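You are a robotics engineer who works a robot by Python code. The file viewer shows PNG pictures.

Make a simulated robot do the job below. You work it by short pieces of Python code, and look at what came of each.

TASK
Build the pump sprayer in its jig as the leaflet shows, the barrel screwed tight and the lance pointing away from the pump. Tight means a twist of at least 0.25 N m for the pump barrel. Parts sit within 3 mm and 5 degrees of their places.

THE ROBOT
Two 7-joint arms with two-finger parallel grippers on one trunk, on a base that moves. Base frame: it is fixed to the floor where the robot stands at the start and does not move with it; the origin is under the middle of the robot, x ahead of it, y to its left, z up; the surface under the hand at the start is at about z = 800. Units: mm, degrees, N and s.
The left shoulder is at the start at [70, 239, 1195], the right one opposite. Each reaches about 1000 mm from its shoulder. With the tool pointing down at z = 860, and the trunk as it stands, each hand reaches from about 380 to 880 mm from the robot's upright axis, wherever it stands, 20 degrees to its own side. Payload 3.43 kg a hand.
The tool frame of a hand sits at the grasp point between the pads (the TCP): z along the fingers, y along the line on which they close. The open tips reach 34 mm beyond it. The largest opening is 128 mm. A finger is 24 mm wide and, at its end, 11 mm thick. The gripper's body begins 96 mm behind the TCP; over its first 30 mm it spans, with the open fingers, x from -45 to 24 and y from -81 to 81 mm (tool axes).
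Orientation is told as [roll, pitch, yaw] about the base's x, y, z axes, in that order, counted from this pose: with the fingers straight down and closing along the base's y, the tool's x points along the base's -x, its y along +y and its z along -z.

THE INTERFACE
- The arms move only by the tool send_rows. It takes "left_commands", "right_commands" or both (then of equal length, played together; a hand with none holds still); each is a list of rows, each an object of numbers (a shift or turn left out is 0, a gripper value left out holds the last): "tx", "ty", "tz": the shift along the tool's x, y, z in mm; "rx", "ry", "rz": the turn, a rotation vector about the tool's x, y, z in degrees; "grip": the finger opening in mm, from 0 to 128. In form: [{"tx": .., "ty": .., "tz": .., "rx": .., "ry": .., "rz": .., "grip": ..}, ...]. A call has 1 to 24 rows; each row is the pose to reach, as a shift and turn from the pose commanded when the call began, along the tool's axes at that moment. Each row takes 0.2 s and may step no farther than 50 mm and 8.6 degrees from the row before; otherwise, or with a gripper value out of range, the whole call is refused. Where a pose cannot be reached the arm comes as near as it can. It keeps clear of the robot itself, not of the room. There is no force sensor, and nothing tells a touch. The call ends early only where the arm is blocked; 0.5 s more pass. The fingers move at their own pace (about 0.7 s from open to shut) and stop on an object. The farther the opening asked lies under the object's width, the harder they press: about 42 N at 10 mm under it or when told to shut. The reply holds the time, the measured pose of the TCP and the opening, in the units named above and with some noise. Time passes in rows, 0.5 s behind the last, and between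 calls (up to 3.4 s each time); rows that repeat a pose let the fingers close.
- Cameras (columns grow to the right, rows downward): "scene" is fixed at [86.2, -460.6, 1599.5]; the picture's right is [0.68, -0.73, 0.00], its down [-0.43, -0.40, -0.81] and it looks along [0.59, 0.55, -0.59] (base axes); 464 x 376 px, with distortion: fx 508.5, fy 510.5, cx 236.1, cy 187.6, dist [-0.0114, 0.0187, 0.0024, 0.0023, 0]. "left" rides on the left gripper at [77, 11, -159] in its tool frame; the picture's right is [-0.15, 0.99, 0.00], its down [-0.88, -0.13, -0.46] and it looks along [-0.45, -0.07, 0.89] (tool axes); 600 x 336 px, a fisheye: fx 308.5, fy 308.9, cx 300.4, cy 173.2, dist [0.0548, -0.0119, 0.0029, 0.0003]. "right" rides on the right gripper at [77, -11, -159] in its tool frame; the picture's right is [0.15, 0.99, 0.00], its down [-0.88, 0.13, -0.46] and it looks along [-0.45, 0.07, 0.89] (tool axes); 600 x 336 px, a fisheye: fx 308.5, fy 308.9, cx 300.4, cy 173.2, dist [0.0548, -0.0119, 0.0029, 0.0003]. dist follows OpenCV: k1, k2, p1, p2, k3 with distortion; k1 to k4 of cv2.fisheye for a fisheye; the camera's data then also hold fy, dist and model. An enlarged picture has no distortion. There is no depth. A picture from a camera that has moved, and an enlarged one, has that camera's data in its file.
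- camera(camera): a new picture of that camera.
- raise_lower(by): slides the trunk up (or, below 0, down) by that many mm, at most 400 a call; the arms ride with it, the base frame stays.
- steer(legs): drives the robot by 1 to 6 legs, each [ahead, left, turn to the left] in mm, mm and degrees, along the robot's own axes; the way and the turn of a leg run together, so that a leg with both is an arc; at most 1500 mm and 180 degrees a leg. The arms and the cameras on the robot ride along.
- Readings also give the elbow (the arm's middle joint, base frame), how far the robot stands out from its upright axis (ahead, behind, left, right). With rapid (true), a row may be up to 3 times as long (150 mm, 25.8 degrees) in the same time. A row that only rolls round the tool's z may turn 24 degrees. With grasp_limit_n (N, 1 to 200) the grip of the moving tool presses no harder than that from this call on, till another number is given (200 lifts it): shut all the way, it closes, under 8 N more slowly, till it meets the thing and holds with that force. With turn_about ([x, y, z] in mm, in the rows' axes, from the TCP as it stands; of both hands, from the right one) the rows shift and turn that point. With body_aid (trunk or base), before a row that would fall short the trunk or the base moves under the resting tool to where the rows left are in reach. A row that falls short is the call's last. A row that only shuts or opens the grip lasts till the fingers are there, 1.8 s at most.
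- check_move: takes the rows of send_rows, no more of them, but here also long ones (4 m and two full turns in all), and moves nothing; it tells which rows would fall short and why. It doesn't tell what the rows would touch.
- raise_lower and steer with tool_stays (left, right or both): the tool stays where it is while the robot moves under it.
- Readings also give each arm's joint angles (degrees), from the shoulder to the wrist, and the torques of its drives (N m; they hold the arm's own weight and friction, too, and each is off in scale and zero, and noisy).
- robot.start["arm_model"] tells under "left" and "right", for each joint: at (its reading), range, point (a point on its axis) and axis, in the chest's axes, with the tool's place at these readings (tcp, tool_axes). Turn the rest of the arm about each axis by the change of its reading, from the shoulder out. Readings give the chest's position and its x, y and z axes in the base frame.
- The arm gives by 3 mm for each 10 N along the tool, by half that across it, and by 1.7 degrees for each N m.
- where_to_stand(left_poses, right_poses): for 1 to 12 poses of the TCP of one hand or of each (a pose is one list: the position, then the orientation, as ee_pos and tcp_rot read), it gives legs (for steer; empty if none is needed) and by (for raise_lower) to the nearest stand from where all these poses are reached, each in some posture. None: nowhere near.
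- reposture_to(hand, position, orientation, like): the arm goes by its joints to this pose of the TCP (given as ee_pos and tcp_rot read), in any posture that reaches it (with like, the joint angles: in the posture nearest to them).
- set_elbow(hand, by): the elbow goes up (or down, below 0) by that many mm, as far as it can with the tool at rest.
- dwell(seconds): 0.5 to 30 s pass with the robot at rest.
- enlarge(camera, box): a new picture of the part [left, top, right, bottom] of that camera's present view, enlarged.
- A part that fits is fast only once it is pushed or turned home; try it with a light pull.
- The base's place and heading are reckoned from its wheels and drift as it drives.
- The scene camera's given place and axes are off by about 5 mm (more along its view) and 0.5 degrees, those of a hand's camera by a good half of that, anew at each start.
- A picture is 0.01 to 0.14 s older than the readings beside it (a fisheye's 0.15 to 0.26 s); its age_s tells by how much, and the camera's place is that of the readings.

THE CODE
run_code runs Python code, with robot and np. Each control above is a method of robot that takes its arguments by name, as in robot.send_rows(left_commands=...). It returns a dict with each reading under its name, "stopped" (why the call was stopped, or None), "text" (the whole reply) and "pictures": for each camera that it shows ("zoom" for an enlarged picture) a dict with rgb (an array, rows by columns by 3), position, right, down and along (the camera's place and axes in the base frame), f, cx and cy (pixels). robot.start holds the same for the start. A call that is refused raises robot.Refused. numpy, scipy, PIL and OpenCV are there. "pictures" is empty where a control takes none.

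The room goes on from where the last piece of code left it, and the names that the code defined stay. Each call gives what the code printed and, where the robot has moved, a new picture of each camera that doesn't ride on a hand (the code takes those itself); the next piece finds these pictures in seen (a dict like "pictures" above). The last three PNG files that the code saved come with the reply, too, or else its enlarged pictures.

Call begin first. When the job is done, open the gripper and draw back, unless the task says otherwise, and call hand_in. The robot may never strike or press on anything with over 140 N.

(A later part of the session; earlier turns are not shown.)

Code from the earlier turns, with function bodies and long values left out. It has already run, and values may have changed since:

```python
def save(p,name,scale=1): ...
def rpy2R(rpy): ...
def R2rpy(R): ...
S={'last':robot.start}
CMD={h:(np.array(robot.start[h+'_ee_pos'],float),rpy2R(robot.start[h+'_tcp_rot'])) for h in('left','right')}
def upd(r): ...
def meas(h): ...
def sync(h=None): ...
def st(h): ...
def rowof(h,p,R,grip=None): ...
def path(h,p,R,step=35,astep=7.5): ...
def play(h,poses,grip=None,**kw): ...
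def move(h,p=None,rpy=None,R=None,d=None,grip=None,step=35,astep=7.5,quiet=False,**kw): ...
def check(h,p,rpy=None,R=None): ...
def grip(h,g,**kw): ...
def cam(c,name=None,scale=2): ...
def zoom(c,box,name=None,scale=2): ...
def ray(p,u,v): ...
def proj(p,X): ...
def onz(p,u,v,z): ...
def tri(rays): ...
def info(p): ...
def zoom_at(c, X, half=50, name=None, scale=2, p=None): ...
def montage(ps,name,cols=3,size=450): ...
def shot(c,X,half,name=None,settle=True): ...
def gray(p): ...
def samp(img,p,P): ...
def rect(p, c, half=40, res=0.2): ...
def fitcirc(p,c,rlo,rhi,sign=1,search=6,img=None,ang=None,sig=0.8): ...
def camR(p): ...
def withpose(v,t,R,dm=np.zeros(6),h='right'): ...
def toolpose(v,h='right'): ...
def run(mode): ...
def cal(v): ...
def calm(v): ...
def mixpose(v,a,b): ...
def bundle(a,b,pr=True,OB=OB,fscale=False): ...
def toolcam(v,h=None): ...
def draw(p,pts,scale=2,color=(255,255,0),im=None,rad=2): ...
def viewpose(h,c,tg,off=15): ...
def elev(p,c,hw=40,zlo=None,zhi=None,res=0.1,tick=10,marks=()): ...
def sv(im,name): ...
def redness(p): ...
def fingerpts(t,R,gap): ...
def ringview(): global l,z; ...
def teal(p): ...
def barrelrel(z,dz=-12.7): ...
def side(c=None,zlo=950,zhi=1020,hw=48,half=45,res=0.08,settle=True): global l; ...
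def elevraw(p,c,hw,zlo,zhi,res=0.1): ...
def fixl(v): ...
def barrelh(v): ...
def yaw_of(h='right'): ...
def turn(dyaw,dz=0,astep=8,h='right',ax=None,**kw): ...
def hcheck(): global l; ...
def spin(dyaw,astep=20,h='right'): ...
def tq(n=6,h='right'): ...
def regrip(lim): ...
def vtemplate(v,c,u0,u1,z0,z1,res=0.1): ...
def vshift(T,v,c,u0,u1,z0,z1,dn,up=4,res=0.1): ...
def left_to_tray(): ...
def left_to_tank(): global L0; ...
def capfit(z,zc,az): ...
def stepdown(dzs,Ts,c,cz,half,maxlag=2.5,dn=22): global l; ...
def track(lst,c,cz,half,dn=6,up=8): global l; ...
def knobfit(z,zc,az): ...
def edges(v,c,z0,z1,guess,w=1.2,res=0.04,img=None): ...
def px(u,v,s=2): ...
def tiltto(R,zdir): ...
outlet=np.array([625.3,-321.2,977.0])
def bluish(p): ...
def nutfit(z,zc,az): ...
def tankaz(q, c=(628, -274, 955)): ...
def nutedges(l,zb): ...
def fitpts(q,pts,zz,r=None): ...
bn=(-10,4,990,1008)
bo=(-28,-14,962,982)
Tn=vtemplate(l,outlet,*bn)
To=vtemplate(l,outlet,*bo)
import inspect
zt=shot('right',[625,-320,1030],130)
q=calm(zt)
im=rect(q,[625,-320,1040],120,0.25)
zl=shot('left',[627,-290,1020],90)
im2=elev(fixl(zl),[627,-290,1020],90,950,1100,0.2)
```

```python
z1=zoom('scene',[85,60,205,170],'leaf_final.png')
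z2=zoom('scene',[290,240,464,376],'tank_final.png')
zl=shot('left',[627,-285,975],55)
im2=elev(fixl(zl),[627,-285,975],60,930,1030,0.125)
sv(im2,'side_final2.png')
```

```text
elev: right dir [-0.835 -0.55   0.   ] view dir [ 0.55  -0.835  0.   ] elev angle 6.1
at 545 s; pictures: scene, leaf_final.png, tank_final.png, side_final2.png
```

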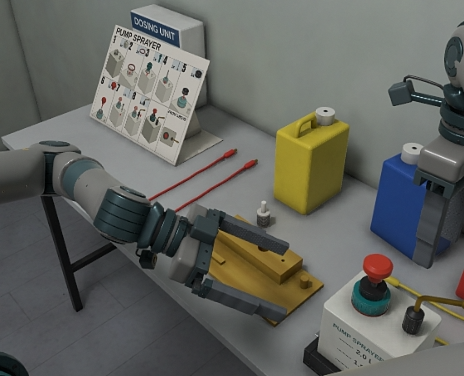

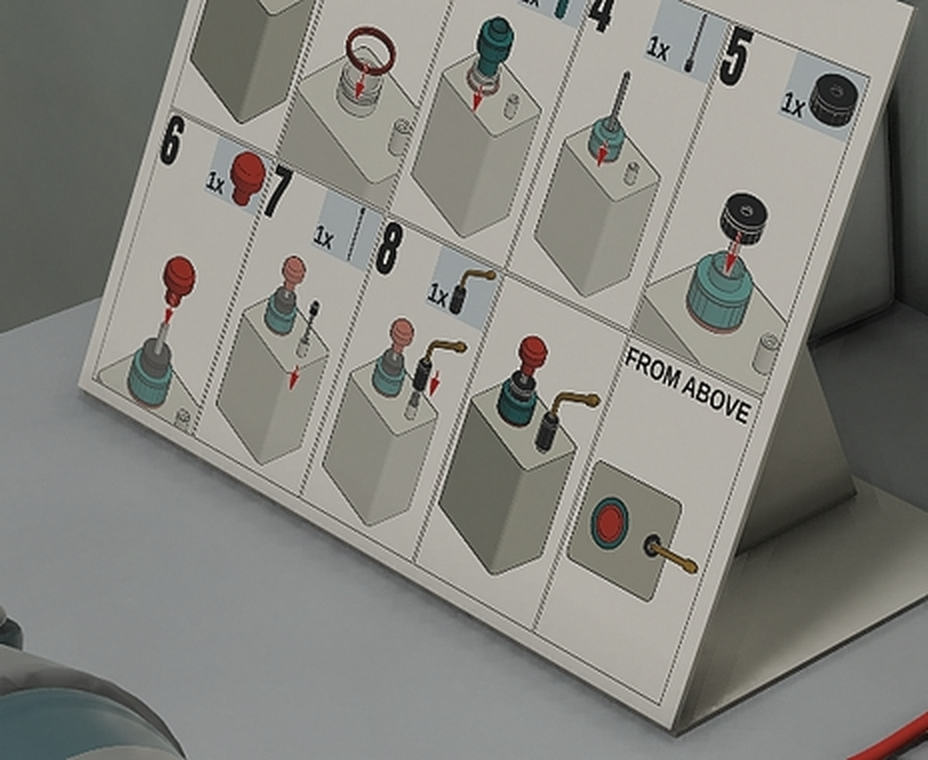

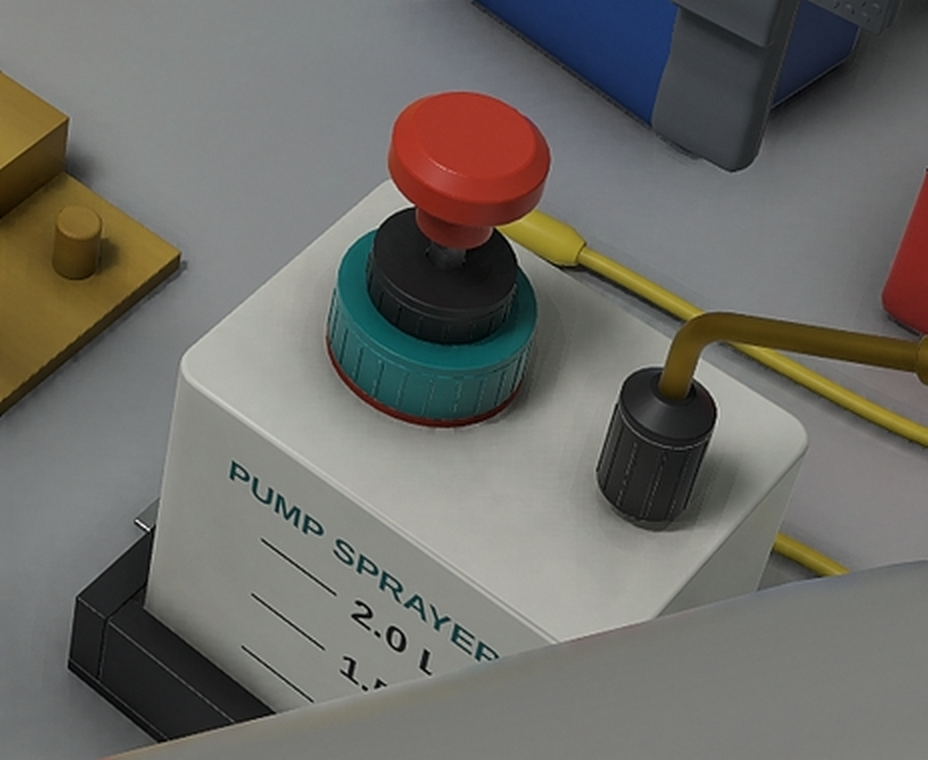

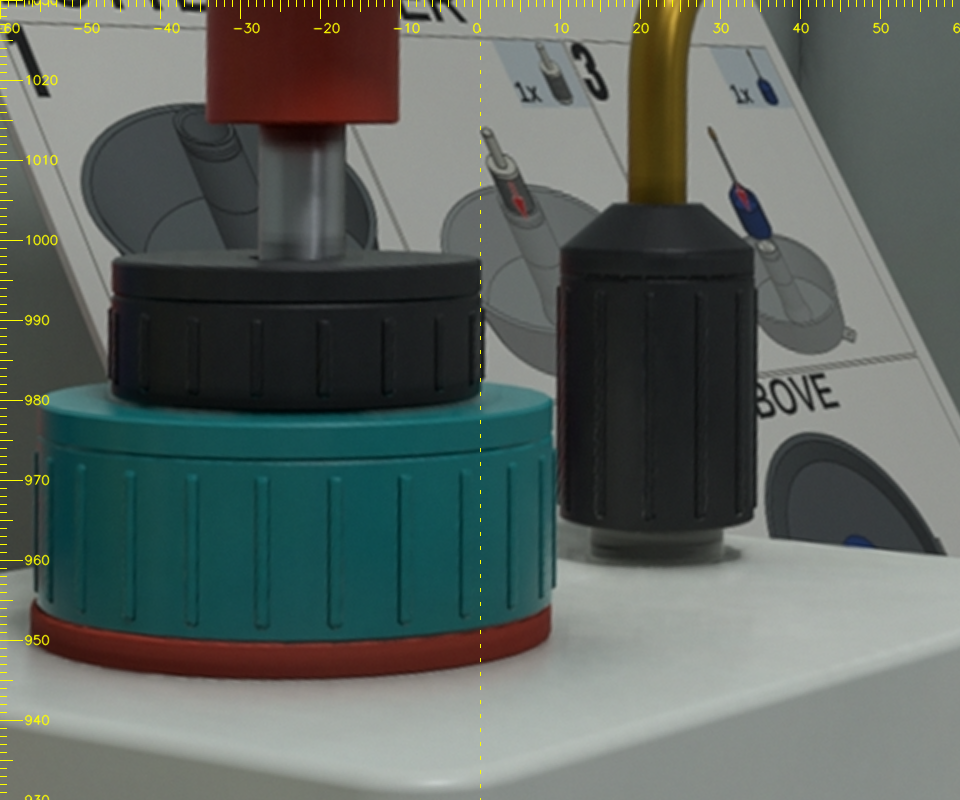

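```python
zj=zoom('left',[190,0,400,120],'jig_left.png')
move('right',d=[0,0,60],step=15)
grip('right',100)
print(check('right',[560,-380,1230],[0,0,-93]))
move('right',p=[560,-380,1230],rpy=[0,0,-93],step=20)
left_to_tray()
print(S['last']['text'][:900])
z2=zoom('scene',[280,230,464,376],'tank_final2.png')
v3=cam('right','r_final.png')
```

```text
right t 546.2 pos [624.6, -319.9, 1218.2] rot [-0.1, -1.5, -93.0] gap 59.9 | cmd [ 627.4 -318.8 1216.9] [ -0.4  -1.4 -93.1] | q [119.3, 43.6, -98.1, 85.5, -70.8, 104.9, -44.5] tq [26.6, -4.03, 6.53, -1.07, 0.24, 0.46, 0.23] stopped None
right t 546.9 pos [624.9, -320.2, 1217.5] rot [-0.3, -1.4, -92.9] gap 100.0 | cmd [ 627.4 -318.8 1216.9] [ -0.4  -1.4 -93.1] | q [119.3, 43.6, -98.1, 85.5, -70.7, 104.9, -44.5] tq [26.25, -3.01, 6.69, -1.0, 0.23, 0.33, 0.3] stopped None
every row is in reach
{'stopped': None, 'text': 'every row is in reach', 'every row is in reach': '', 'pictures': {}}
right t 548.6 pos [558.5, -381.4, 1229.2] rot [0.1, 0.1, -93.0] gap 100.0 | cmd [ 560. -380. 1230.] [  0.   0. -93.] | q [126.1, 54.8, -101.5, 95.5, -67.6, 105.9, -45.3] tq [22.2, -6.39, 6.04, -1.92, 0.23, 0.52, 0.22] stopped None
left t 553.1 pos [498.0, 238.4, 898.4] rot [-0.1, -60.7, -48.2] gap 128.0 | cmd [499. 239. 899.] [ -0.  -60.7 -48. ] | q [47.3, 77.2, -79.3, 132.6, -152.7, 16.2, -141.8] tq [11.3, 11.35, 9.24, 3.45, -0.41, -0.81, 0.01] stopped None
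time_s: 553.1
left_ee_pos: [498.0, 238.4, 898.4]
left_tcp_rot: [-0.1, -60.7, -48.2]
left_finger_gap: 128.0
left_joint angles: [47.3, 77.2, -79.3, 132.6, -152.7, 16.2, -141.8]
left_joint torques: [11.3, 11.35, 9.24, 3.45, -0.41, -0.81, 0.01]
left_elbow: [169.4, 651.8, 1128.5]
right_ee_pos: [558.4, -380.8, 1230.0]
right_tcp_rot: [0.0, 0.0, -93.0]
right_finger_gap: 100.0
right_joint angles: [126.0, 54.7, -101.5, 95.3, -67.7, 105.9, -45.5]
right_joint torques: [20.17, -6.99, 6.58, -1.76, 0.13, 0.32, 0.18]
right_elbow: [293.3, -571.0, 1362.4]
left joints allow a turn about the tool's z of: [40.0, -360.0]
trunk travel left (down, up): [-686.0, 254.0]
robot x, y, heading: [2.1, -3.0, -0.2]
stands out: [626.0, 299.0, 725.0, 649.0]
chest position: [3.1, -0.1, 1207.0]
chest axes: [[1.0, -0.0001, -0.003], [0.0001, 1.0, -0.0002], [0.003, 0.0002, 1.0]]
at 553 s; pictures: scene, jig_left.png, tank_final2.png, r_final.png
```

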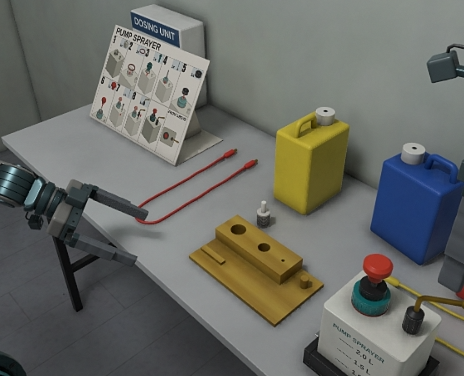

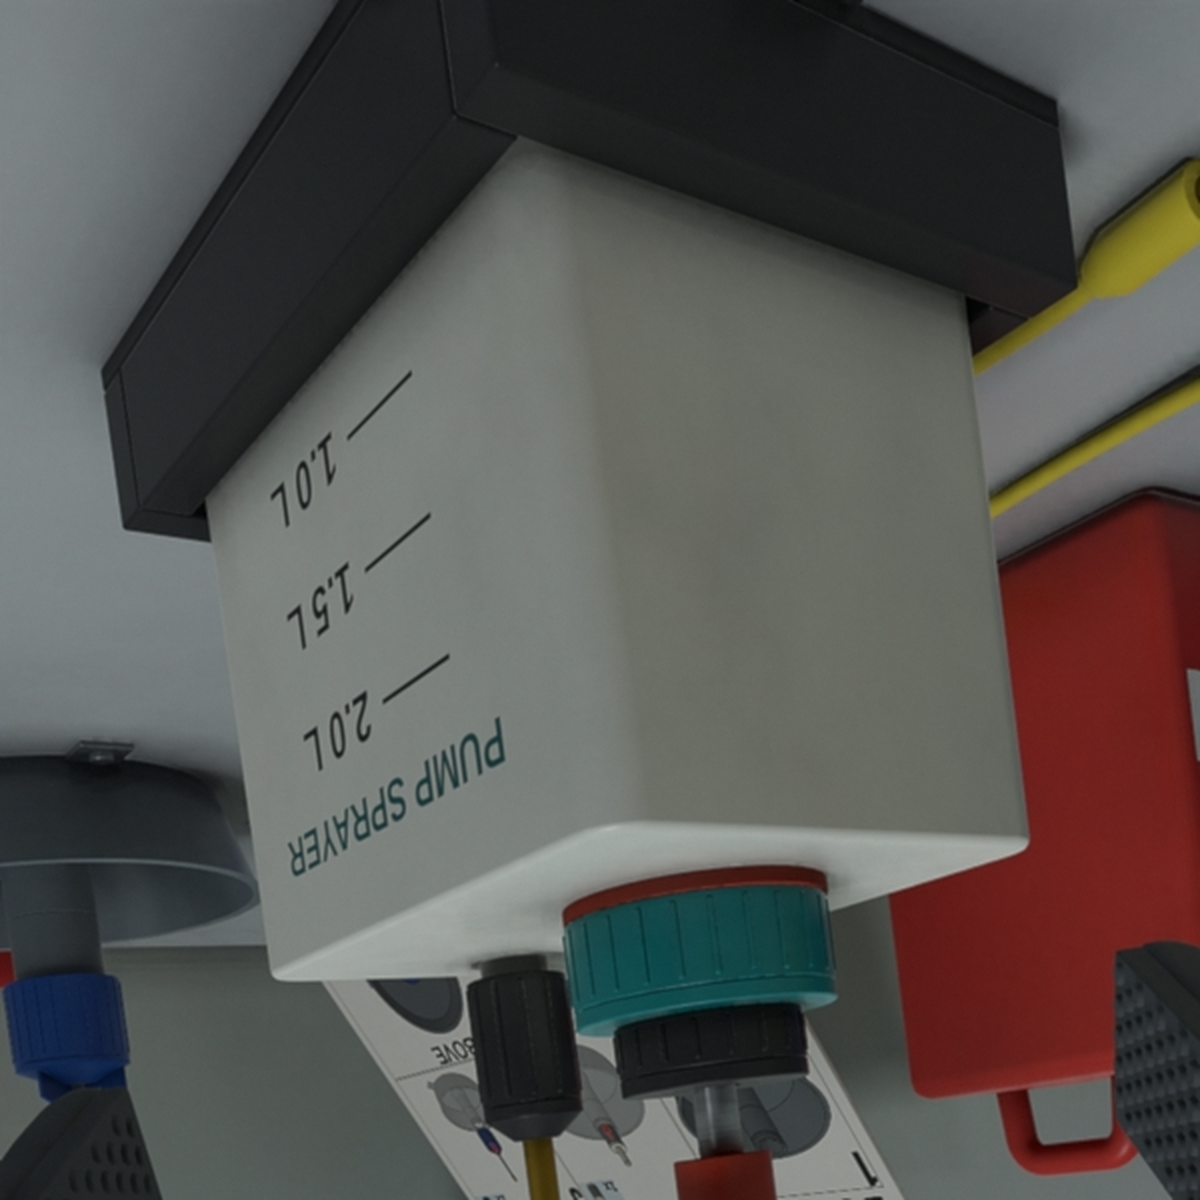

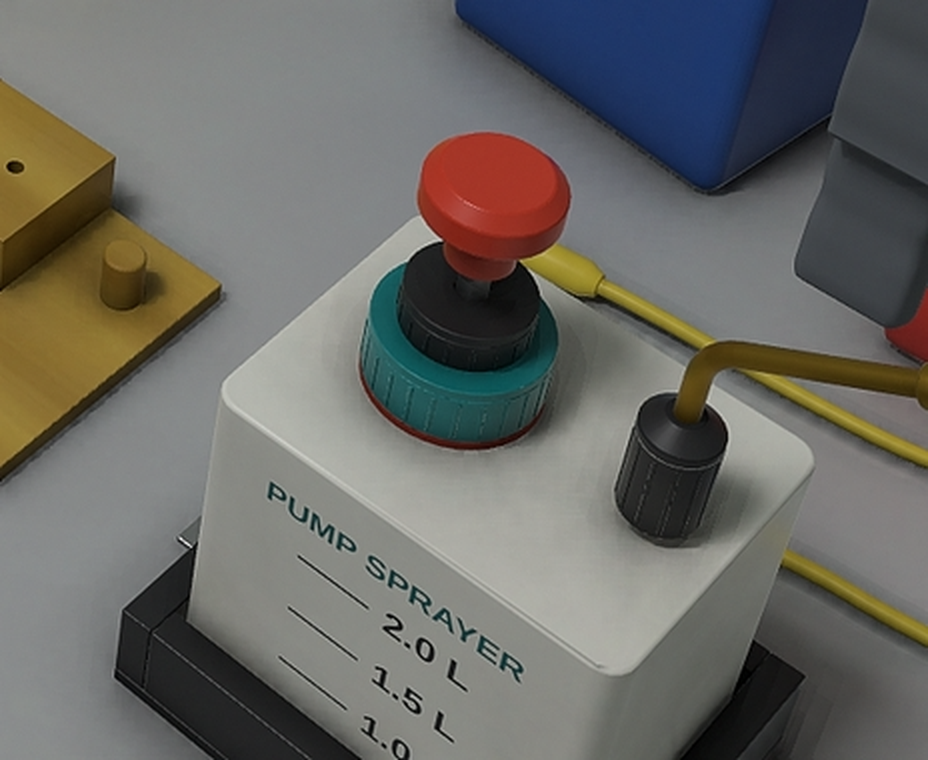

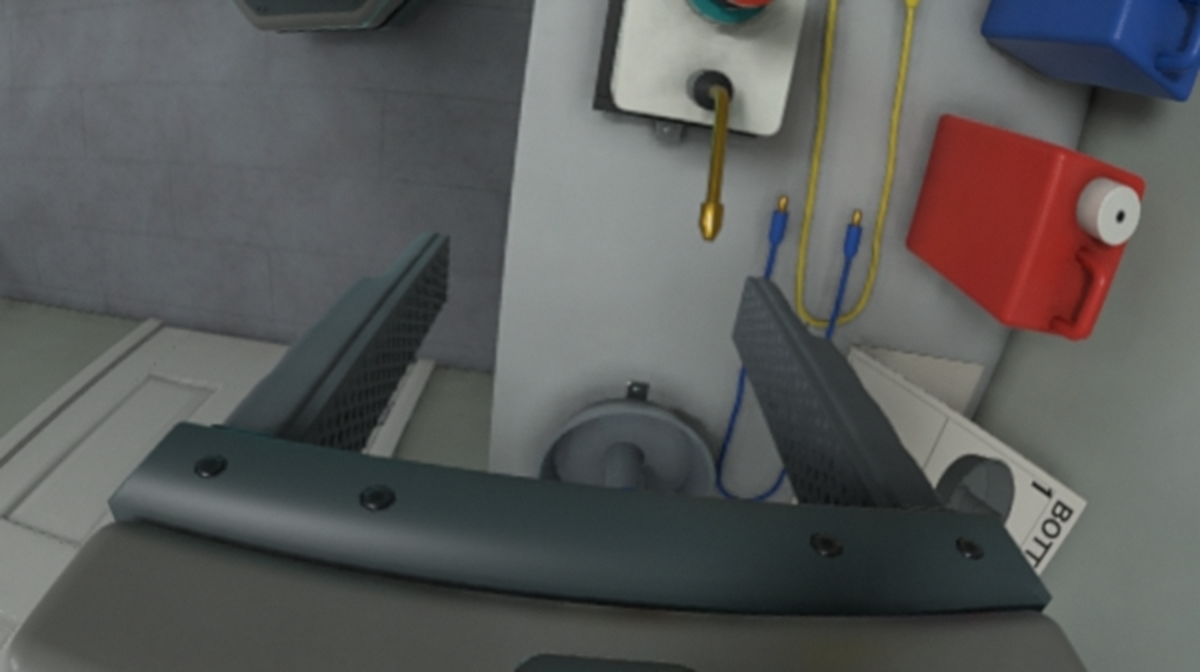

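```python
from PIL import Image
robot.dwell(seconds=3)
a=robot.start['pictures']['scene']['rgb']; b=robot.camera(camera='scene')['pictures']['scene']['rgb']
im=np.hstack([a,b]).astype(np.uint8)
Image.fromarray(im).resize((im.shape[1]*2,im.shape[0]*2),Image.LANCZOS).save('cmp.png')
```

```text
at 556 s; pictures: scene, cmp.png
```

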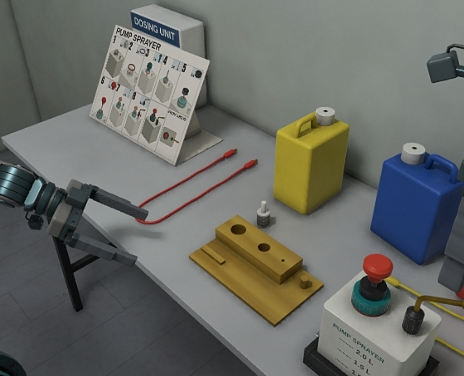

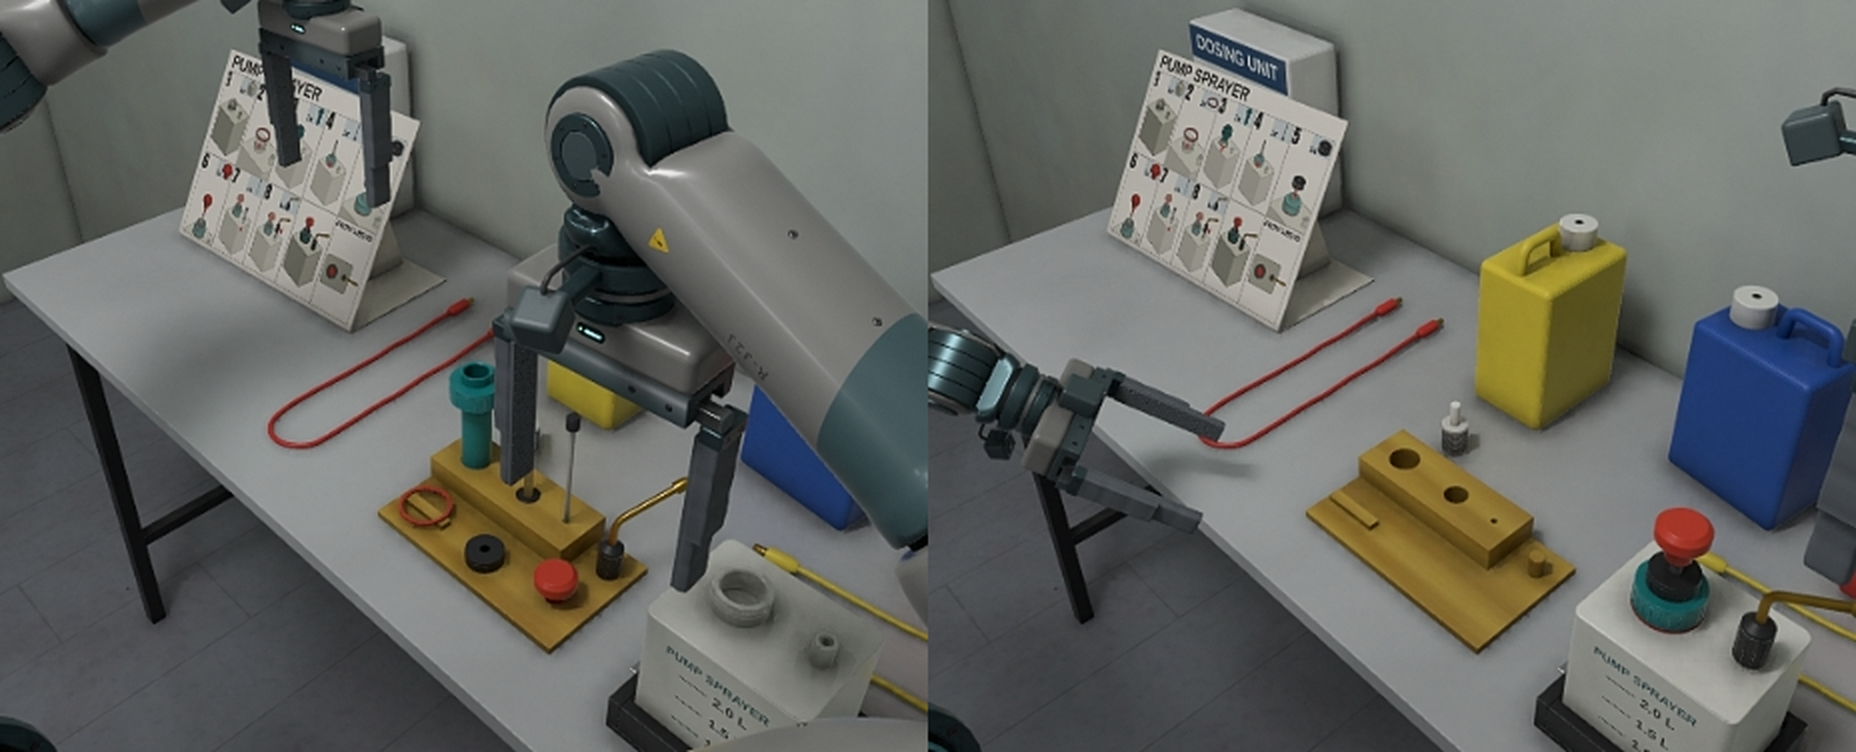

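Request:
hand_in()

```text
Handed in.
```

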